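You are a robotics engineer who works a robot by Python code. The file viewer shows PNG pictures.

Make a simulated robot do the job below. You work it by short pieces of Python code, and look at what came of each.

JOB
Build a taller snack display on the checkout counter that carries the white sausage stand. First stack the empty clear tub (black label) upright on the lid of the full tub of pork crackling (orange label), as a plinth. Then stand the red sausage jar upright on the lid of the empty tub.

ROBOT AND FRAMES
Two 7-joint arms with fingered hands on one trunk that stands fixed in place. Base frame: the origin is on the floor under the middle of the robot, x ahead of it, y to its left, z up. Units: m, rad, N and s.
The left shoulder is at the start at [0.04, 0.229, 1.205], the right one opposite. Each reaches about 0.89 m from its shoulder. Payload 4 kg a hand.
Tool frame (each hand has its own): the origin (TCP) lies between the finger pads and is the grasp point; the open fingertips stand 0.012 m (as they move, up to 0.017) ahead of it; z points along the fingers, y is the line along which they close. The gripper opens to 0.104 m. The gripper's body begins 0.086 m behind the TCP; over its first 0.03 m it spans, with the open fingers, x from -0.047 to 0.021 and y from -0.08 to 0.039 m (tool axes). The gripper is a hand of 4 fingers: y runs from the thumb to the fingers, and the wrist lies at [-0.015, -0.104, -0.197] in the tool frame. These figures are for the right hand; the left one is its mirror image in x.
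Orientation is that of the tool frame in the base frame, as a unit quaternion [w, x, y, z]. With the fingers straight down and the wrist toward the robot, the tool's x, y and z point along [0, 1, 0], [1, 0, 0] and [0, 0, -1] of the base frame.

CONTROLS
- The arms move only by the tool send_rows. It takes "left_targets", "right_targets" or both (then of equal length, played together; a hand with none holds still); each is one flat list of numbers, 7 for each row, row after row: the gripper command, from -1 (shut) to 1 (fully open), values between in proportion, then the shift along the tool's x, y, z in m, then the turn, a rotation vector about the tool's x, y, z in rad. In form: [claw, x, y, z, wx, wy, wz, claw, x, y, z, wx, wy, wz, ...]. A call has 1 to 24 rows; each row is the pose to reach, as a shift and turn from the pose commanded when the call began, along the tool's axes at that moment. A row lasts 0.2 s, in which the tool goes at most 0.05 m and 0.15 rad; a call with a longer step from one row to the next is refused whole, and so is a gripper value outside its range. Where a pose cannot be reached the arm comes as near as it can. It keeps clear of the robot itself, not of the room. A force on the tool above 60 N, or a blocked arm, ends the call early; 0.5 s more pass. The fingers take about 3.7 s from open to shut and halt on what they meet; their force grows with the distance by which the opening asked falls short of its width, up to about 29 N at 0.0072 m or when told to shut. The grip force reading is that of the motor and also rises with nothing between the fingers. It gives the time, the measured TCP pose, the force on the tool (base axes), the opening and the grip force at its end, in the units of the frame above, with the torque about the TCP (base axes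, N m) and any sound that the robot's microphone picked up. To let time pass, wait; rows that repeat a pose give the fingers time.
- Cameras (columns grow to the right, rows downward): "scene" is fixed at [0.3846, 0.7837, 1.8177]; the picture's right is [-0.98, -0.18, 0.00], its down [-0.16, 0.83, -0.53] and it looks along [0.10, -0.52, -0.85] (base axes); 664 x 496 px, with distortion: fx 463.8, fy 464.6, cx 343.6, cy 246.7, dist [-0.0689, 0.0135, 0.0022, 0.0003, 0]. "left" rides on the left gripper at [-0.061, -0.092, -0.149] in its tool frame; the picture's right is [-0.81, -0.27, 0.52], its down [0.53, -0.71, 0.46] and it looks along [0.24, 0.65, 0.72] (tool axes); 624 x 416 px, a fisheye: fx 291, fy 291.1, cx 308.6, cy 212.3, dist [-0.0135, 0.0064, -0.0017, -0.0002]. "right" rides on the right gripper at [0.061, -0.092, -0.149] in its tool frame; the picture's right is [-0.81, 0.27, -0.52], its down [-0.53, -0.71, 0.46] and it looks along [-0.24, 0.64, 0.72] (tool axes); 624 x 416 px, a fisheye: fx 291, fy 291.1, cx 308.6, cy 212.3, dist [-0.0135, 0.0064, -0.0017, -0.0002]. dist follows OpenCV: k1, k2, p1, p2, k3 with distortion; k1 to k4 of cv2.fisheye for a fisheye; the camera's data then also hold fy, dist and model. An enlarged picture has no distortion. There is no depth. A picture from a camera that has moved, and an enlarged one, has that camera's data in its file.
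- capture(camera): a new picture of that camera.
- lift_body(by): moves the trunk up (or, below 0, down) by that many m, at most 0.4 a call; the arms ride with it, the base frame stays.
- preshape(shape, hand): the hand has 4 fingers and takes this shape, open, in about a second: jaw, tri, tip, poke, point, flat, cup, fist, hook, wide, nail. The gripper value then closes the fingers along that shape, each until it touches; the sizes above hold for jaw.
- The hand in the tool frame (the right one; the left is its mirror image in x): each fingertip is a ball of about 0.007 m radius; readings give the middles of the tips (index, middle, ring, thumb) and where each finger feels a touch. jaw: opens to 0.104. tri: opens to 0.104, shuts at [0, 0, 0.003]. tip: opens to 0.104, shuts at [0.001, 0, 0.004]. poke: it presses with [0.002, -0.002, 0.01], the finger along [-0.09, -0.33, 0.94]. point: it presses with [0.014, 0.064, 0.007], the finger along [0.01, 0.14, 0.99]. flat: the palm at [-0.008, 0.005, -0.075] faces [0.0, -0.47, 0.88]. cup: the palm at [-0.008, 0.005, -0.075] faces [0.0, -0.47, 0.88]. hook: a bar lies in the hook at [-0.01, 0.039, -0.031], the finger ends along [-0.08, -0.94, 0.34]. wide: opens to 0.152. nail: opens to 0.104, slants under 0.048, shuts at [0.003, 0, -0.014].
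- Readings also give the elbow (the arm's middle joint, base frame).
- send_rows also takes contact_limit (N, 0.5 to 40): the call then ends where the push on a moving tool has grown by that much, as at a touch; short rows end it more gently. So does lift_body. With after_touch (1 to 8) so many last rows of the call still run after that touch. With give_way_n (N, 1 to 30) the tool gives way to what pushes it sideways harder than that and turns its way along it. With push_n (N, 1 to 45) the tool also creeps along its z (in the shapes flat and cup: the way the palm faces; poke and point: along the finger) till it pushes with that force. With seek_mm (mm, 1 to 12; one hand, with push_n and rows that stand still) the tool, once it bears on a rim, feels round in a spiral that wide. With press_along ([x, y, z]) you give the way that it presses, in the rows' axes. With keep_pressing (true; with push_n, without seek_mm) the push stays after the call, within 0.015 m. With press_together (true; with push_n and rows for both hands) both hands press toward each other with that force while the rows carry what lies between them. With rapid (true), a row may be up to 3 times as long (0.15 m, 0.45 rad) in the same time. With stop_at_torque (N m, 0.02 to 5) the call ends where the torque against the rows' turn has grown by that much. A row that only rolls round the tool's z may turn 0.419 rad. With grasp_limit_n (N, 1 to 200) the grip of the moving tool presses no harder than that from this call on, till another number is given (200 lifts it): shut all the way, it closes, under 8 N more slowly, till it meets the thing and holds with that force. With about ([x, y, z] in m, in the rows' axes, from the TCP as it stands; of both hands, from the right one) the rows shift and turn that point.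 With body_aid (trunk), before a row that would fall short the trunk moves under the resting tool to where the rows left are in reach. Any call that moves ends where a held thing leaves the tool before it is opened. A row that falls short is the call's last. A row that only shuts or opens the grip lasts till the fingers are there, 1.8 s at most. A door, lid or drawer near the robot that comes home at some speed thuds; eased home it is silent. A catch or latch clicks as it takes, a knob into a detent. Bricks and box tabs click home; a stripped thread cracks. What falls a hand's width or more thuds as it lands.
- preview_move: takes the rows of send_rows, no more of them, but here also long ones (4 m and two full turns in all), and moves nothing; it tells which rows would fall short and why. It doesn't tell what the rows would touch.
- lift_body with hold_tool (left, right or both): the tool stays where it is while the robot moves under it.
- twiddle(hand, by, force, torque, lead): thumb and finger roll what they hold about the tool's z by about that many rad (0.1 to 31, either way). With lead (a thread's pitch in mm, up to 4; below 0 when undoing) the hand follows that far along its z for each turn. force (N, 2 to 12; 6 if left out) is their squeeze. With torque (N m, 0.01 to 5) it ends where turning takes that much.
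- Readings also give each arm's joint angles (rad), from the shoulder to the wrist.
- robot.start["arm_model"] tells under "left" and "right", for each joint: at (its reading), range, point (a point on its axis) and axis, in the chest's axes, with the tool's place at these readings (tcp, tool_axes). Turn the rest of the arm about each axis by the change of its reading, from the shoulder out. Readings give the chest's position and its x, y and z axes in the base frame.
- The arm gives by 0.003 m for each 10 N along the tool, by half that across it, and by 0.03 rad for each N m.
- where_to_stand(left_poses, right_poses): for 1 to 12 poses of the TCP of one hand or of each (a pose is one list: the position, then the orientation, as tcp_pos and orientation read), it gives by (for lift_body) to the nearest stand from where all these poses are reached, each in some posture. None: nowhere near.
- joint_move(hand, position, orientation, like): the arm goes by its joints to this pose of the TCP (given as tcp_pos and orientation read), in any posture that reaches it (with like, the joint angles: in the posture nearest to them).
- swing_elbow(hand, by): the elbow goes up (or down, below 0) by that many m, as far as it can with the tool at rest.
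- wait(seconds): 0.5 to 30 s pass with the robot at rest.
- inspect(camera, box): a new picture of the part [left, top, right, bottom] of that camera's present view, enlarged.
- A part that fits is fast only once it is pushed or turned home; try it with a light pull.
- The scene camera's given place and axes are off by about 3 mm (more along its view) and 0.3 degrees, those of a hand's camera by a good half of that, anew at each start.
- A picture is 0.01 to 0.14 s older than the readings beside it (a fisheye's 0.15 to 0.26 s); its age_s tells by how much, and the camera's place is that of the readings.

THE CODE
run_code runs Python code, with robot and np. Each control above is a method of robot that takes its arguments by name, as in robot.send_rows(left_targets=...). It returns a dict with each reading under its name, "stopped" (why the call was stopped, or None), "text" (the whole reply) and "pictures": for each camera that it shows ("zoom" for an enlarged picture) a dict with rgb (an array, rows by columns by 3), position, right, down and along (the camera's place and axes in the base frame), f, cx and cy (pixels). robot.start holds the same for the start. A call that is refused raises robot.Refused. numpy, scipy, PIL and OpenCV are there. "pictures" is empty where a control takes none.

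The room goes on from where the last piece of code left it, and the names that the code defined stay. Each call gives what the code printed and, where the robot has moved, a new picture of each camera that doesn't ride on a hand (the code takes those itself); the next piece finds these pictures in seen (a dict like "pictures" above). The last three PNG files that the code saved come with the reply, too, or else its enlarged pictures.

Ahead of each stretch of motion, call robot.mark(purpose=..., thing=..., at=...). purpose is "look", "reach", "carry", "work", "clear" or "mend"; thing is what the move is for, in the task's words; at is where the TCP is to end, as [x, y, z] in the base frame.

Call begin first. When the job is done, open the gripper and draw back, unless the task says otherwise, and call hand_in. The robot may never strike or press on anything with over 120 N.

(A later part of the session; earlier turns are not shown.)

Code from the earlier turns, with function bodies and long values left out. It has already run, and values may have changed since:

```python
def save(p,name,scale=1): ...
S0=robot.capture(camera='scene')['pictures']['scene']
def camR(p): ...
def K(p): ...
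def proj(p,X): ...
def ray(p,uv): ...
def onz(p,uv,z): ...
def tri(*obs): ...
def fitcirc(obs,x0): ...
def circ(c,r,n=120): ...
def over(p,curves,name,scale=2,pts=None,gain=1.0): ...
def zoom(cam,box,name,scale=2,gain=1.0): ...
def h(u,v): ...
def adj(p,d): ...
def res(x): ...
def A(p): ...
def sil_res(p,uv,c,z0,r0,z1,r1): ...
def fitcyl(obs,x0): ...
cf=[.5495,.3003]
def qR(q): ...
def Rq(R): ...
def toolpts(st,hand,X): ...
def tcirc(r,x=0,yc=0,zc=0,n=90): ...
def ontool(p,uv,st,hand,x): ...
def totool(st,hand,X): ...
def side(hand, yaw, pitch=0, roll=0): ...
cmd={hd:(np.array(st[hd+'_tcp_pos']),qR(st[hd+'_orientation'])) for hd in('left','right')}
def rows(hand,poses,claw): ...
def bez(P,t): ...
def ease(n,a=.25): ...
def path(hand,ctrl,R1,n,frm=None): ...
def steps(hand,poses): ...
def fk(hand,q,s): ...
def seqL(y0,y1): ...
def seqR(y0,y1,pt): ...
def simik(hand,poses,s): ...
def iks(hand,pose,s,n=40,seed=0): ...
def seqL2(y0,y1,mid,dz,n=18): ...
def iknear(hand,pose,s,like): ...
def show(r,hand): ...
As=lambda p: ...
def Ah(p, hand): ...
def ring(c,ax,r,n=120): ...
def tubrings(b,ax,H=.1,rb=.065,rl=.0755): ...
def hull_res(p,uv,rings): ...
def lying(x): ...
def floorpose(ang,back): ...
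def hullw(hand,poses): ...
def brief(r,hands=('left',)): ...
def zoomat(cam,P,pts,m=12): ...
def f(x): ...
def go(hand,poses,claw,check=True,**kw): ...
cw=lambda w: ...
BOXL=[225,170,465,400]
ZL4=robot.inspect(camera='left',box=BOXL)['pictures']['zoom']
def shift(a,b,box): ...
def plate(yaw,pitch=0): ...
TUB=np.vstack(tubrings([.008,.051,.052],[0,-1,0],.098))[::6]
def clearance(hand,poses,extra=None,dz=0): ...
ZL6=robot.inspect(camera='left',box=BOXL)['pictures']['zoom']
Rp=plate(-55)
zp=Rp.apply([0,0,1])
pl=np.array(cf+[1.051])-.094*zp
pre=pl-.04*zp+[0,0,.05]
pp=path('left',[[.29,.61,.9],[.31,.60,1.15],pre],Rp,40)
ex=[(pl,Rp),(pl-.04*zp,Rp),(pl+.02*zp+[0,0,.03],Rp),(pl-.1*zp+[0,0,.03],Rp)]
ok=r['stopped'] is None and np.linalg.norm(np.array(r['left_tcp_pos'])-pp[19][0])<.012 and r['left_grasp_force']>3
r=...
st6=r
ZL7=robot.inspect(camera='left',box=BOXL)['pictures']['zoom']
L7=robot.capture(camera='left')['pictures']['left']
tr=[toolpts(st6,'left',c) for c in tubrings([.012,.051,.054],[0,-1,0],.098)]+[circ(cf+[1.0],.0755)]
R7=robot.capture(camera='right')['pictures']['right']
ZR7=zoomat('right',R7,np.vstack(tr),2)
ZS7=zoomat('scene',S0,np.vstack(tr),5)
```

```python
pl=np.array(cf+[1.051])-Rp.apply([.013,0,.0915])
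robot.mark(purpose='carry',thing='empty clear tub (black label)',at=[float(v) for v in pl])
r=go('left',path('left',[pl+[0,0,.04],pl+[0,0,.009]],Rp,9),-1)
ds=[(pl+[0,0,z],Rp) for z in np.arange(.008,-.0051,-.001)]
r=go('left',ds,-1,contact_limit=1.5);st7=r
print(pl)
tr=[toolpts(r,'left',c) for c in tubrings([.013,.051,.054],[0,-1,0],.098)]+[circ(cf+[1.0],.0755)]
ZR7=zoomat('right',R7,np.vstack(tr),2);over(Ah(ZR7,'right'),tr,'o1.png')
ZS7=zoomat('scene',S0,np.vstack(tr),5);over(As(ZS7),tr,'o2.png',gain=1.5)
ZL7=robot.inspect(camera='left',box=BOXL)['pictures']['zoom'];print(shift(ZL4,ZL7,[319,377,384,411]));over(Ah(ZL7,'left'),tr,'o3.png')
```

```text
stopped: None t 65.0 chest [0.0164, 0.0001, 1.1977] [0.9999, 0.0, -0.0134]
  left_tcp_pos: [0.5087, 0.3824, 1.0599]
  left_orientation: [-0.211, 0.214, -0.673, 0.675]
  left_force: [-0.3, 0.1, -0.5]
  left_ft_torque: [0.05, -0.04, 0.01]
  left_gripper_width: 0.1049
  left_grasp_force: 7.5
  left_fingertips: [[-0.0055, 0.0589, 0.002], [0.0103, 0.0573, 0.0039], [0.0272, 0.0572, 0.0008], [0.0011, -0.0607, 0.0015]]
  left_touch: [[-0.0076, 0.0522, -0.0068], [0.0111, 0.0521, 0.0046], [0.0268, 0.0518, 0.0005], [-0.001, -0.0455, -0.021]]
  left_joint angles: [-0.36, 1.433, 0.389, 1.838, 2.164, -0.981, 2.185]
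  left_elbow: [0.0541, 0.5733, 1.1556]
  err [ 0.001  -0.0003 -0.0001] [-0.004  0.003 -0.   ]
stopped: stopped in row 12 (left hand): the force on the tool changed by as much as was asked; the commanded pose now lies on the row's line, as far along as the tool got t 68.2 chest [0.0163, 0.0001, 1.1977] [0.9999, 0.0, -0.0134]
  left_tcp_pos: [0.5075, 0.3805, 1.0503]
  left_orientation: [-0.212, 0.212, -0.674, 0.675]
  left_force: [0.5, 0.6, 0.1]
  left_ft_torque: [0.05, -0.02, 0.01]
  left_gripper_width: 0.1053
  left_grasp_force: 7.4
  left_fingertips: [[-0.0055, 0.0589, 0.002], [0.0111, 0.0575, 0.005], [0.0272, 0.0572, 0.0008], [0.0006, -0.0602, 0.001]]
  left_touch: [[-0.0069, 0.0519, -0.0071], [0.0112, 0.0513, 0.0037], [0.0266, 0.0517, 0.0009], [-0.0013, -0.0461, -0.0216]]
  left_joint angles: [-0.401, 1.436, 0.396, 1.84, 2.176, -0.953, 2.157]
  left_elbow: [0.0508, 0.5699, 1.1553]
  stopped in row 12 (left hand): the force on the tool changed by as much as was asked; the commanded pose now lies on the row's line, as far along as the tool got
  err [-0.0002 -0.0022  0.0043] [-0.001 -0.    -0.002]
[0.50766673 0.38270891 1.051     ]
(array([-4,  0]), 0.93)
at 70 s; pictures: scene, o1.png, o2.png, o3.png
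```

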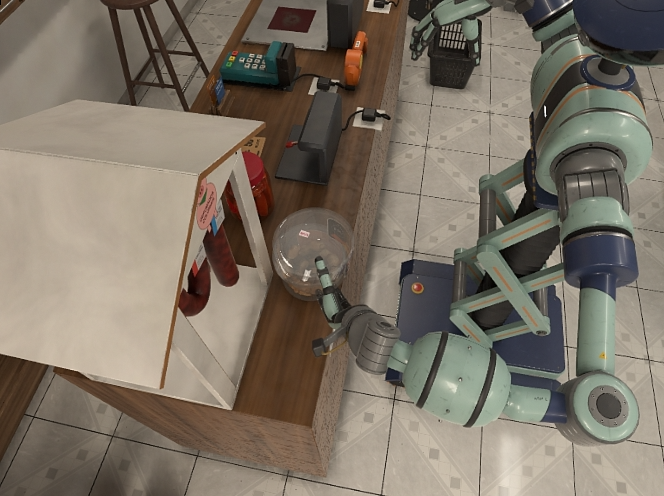

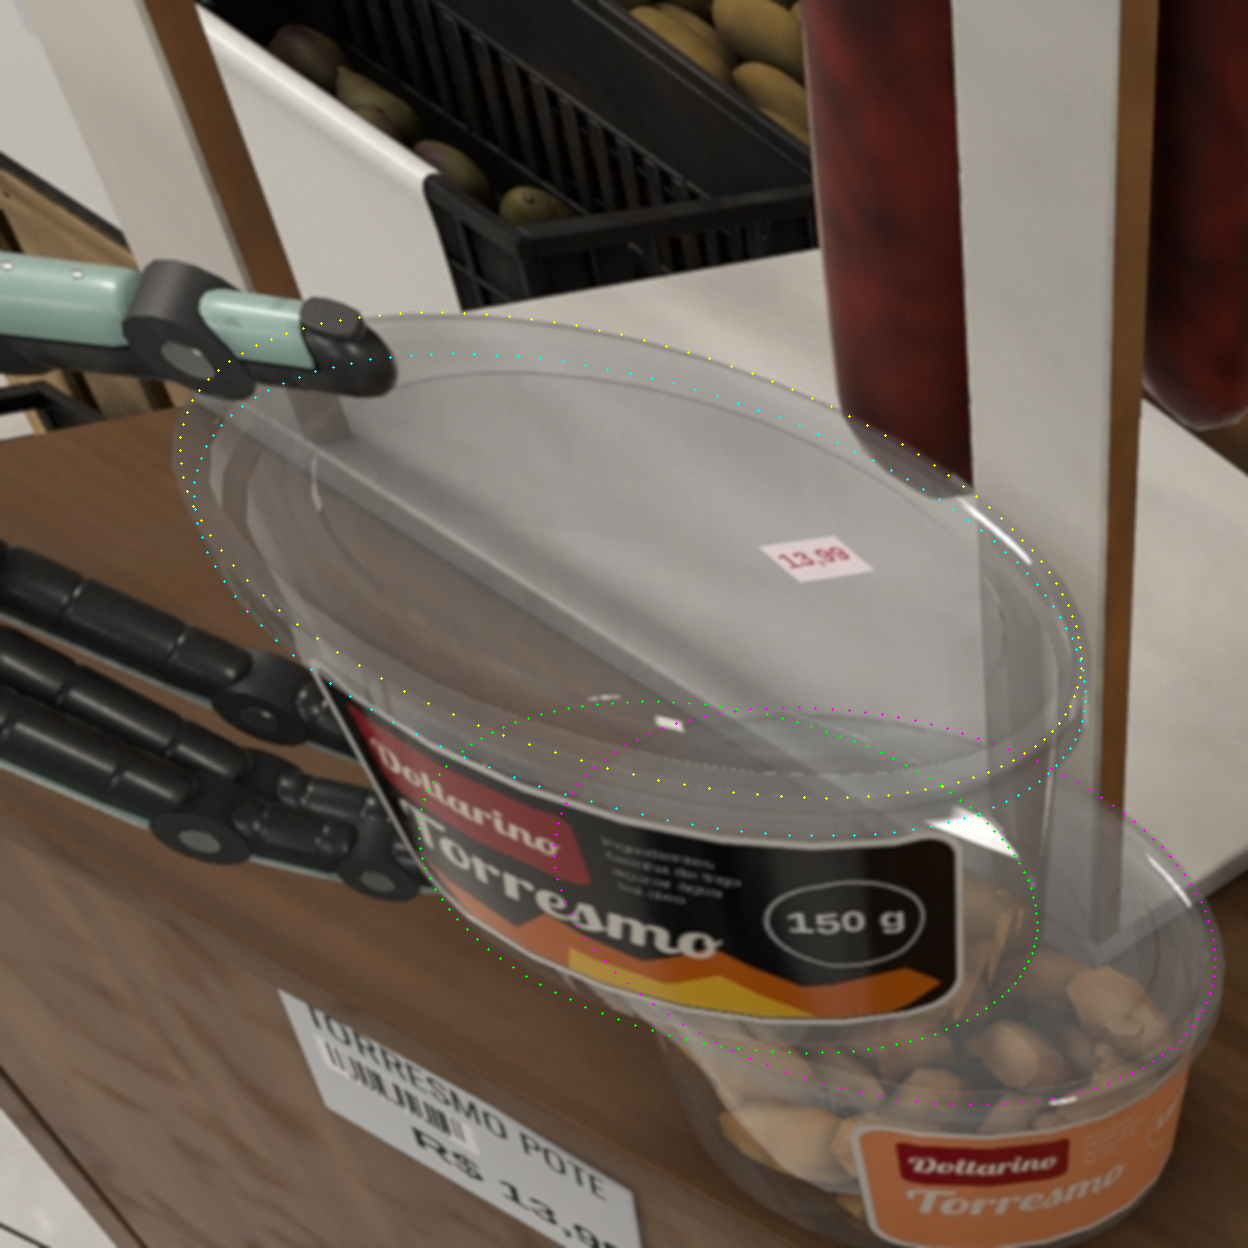

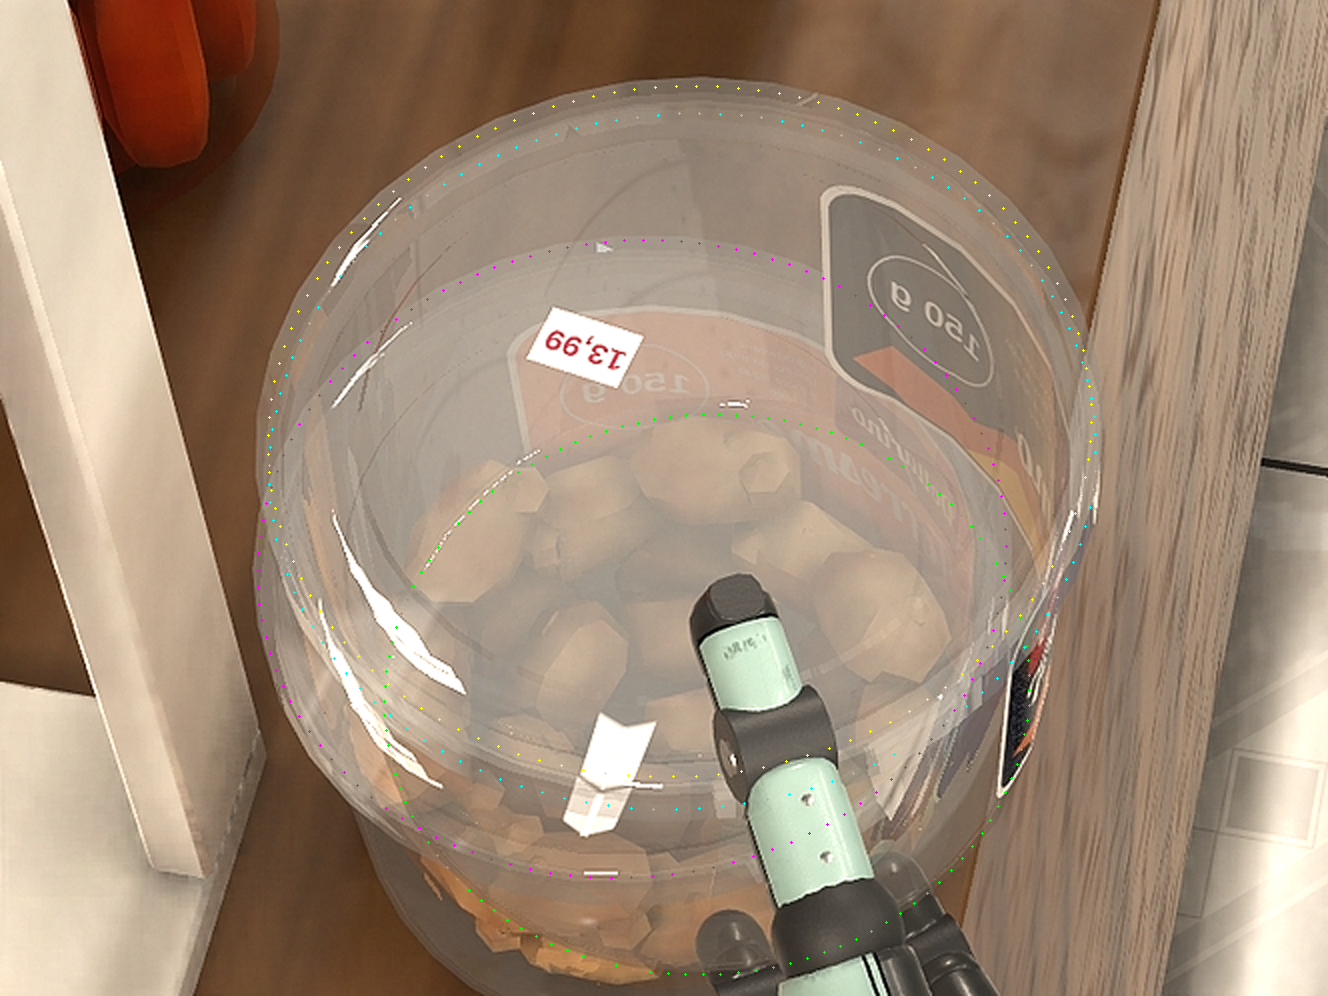

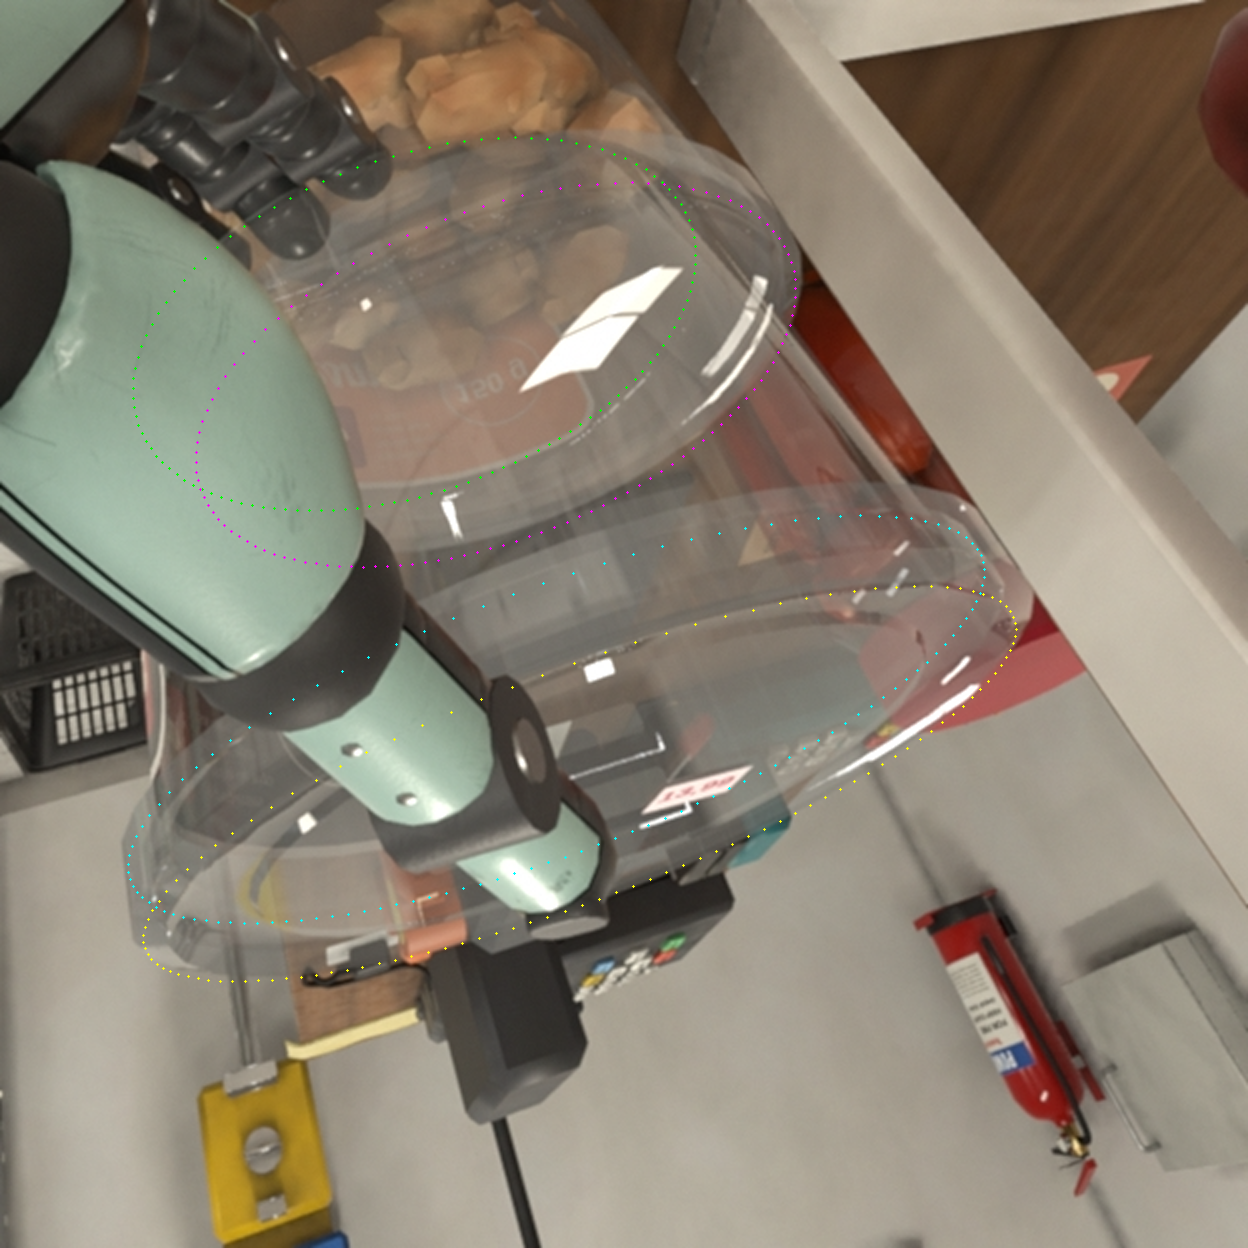

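```python
cmd['left']=(np.array([pl[0],pl[1],1.0503]),Rp)
p0=cmd['left'][0]
robot.mark(purpose='clear',thing='empty clear tub (black label)',at=[float(v) for v in p0-.03*zp])
r=go('left',[cmd['left']],cw(.124),check=False)
assert 'left_touch' not in r or all(t is None or t=='-' for t in r['left_touch']),r.get('left_touch')
xp=Rp.apply([1,0,0])
p1=p0-.031*zp+.009*xp+[0,0,.033]
robot.mark(purpose='mend',thing='empty clear tub (black label)',at=[float(v) for v in p1])
pp=path('left',[p0-.03*zp,p0-.036*zp+[0,0,.005],p1],Rp,10)
print(np.array([Rp.inv().apply(p-p0) for p,R in pp]).round(3))
r=go('left',pp,[cw(.124)]*6+[cw(.104)]*4);st8=r
c0=toolpts(st7,'left',[.013,.051,.054]);print(c0)
def stackrings(c):return tubrings([c[0],c[1],1.0],[0,0,1],.098,rl=.076)+[circ(cf+[1.0],.0755)]
tr=stackrings(c0)
ZR8=zoomat('right',R7,np.vstack(tr),2);over(Ah(ZR8,'right'),tr,'o1.png')
ZS8=robot.inspect(camera='scene',box=[255,185,365,305])['pictures']['zoom'];over(As(ZS8),tr,'o2.png',gain=1.5)
ZL8=robot.inspect(camera='left',box=BOXL)['pictures']['zoom'];over(Ah(ZL8,'left'),tr,'o3.png')
```

```text
stopped: None t 71.5 chest [0.0162, 0.0001, 1.1977] [0.9999, 0.0, -0.0133]
  left_tcp_pos: [0.5071, 0.3804, 1.0503]
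  left_orientation: [-0.212, 0.214, -0.673, 0.675]
  left_force: [0.7, -0.4, -0.1]
  left_mean force: [-0.33, -0.04, 0.36]
  left_ft_torque: [-0.03, 0.0, 0.01]
  left_gripper_width: 0.1248
  left_grasp_force: 0.0
  left_fingertips: [[-0.0067, 0.0684, -0.0028], [0.0113, 0.0689, -0.0011], [0.0271, 0.0685, -0.0053], [0.0005, -0.0703, -0.0037]]
  left_joint angles: [-0.403, 1.436, 0.398, 1.84, 2.178, -0.953, 2.157]
  left_elbow: [0.0508, 0.5699, 1.1553]
  err [-0.0006 -0.0023  0.    ] [-0.004  0.002  0.001]
[[ 0.    -0.    -0.002]
 [ 0.    -0.    -0.007]
 [ 0.    -0.001 -0.014]
 [ 0.    -0.002 -0.022]
 [ 0.001 -0.006 -0.028]
 [ 0.003 -0.012 -0.032]
 [ 0.005 -0.02  -0.033]
 [ 0.007 -0.027 -0.032]
 [ 0.008 -0.031 -0.031]
 [ 0.009 -0.033 -0.031]]
stopped: None t 74.0 chest [0.0162, 0.0001, 1.1977] [0.9999, 0.0, -0.0133]
  left_tcp_pos: [0.4814, 0.4017, 1.0834]
  left_orientation: [0.213, -0.214, 0.674, -0.674]
  left_force: [-0.9, 1.2, 0.1]
  left_ft_torque: [0.02, -0.01, 0.01]
  left_gripper_width: 0.0932
  left_grasp_force: 0.1
  left_fingertips: [[-0.0061, 0.0534, 0.0035], [0.0109, 0.0589, 0.0035], [0.0271, 0.0591, 0.0004], [0.0001, -0.0519, 0.0029]]
  left_joint angles: [-0.433, 1.309, 0.634, 1.862, 2.08, -1.171, 2.255]
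  left_elbow: [0.0313, 0.5652, 1.123]
  err [-0.0011 -0.0012  0.0001] [-0.     0.001  0.003]
[0.52775243 0.32870394 0.99937843]
at 74 s; pictures: scene, o1.png, o2.png, o3.png
```

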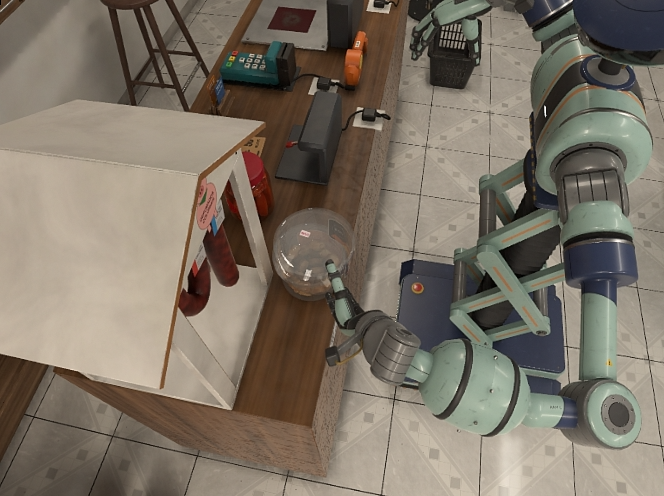

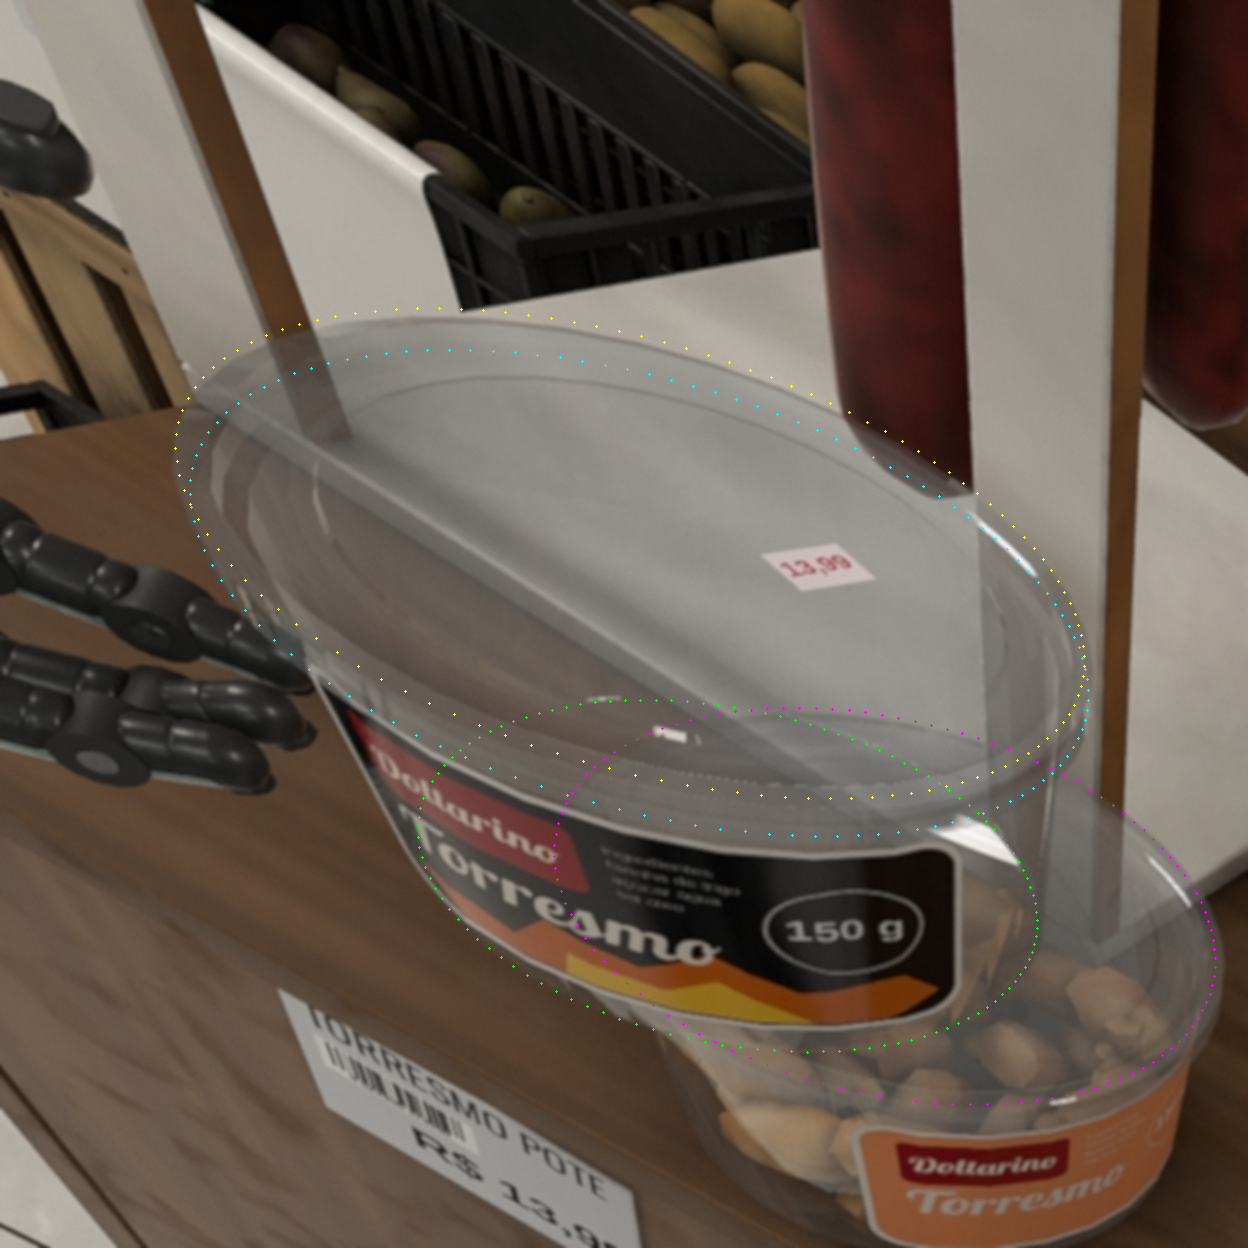

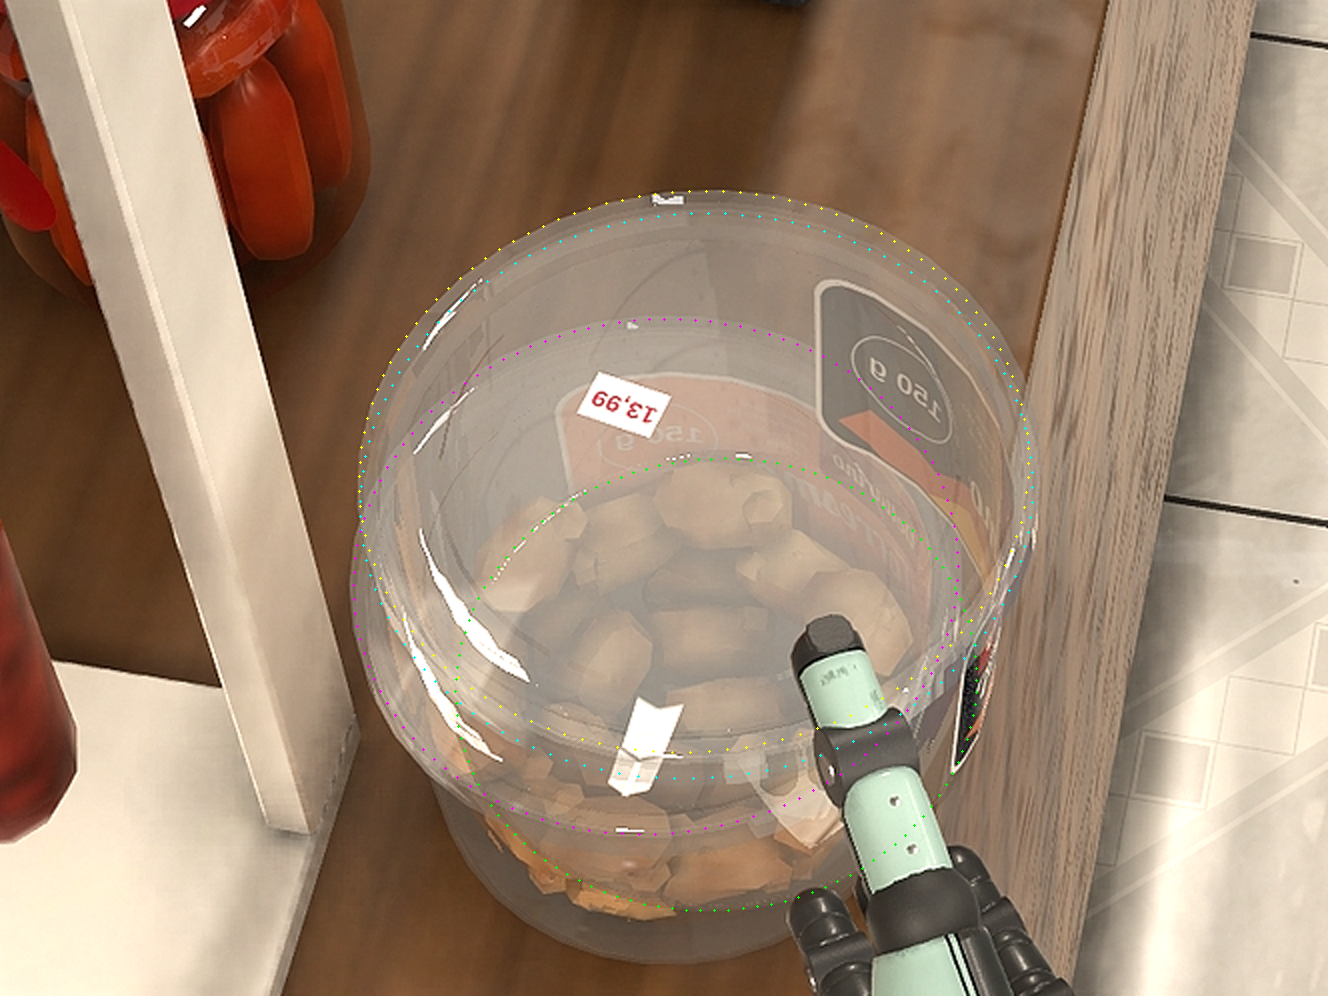

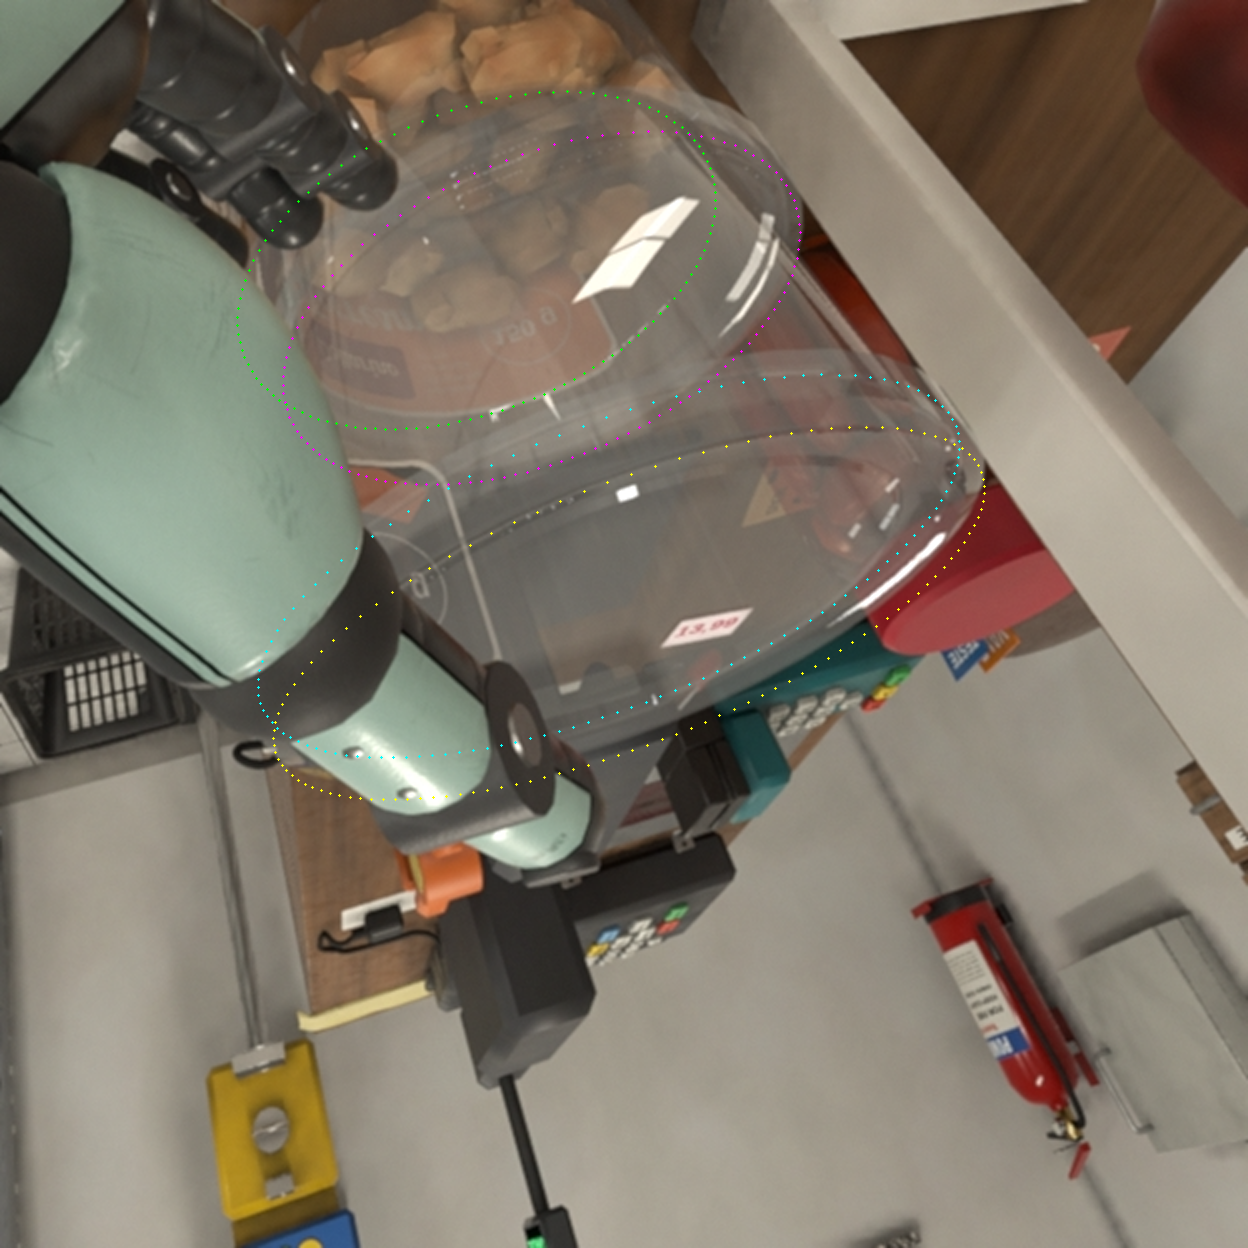

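```python
pe=np.array(cf+[1.080])-Rp.apply([.003,0,.077+.006])
robot.mark(purpose='work',thing='empty clear tub (black label)',at=[float(v) for v in pe])
r=go('left',path('left',[pe],Rp,14),cw(.104),contact_limit=2.5);st9=r
c1=toolpts(r,'left',[.003,0,.077]);print(c1)
tr=stackrings(c1)
ZR9=zoomat('right',R7,np.vstack(tr+[circ(cf+[.904],.065)]),2);over(Ah(ZR9,'right'),tr,'o1.png')
ZS9=robot.inspect(camera='scene',box=[255,185,365,305])['pictures']['zoom'];over(As(ZS9),tr,'o2.png',gain=1.5)
ZL9=robot.inspect(camera='left',box=BOXL)['pictures']['zoom'];over(Ah(ZL9,'left'),tr,'o3.png')
```

```text
stopped: None t 77.2 chest [0.0163, 0.0002, 1.1977] [0.9999, 0.0, -0.0133]
  left_tcp_pos: [0.504, 0.3681, 1.0802]
  left_orientation: [0.213, -0.213, 0.674, -0.674]
  left_force: [0.1, -0.8, 0.6]
  left_ft_torque: [-0.01, -0.01, -0.01]
  left_gripper_width: 0.0975
  left_grasp_force: 0.1
  left_fingertips: [[-0.0064, 0.0573, 0.0028], [0.0112, 0.0591, 0.0046], [0.0285, 0.0591, 0.001], [0.0002, -0.0591, 0.0007]]
  left_joint angles: [-0.393, 1.431, 0.476, 1.894, 2.129, -0.995, 2.274]
  left_elbow: [0.0547, 0.5712, 1.1557]
  err [-0.0004 -0.0019  0.0002] [-0.    -0.     0.001]
[0.54579333 0.30335961 1.0802    ]
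at 79 s; pictures: scene, o1.png, o2.png, o3.png
```

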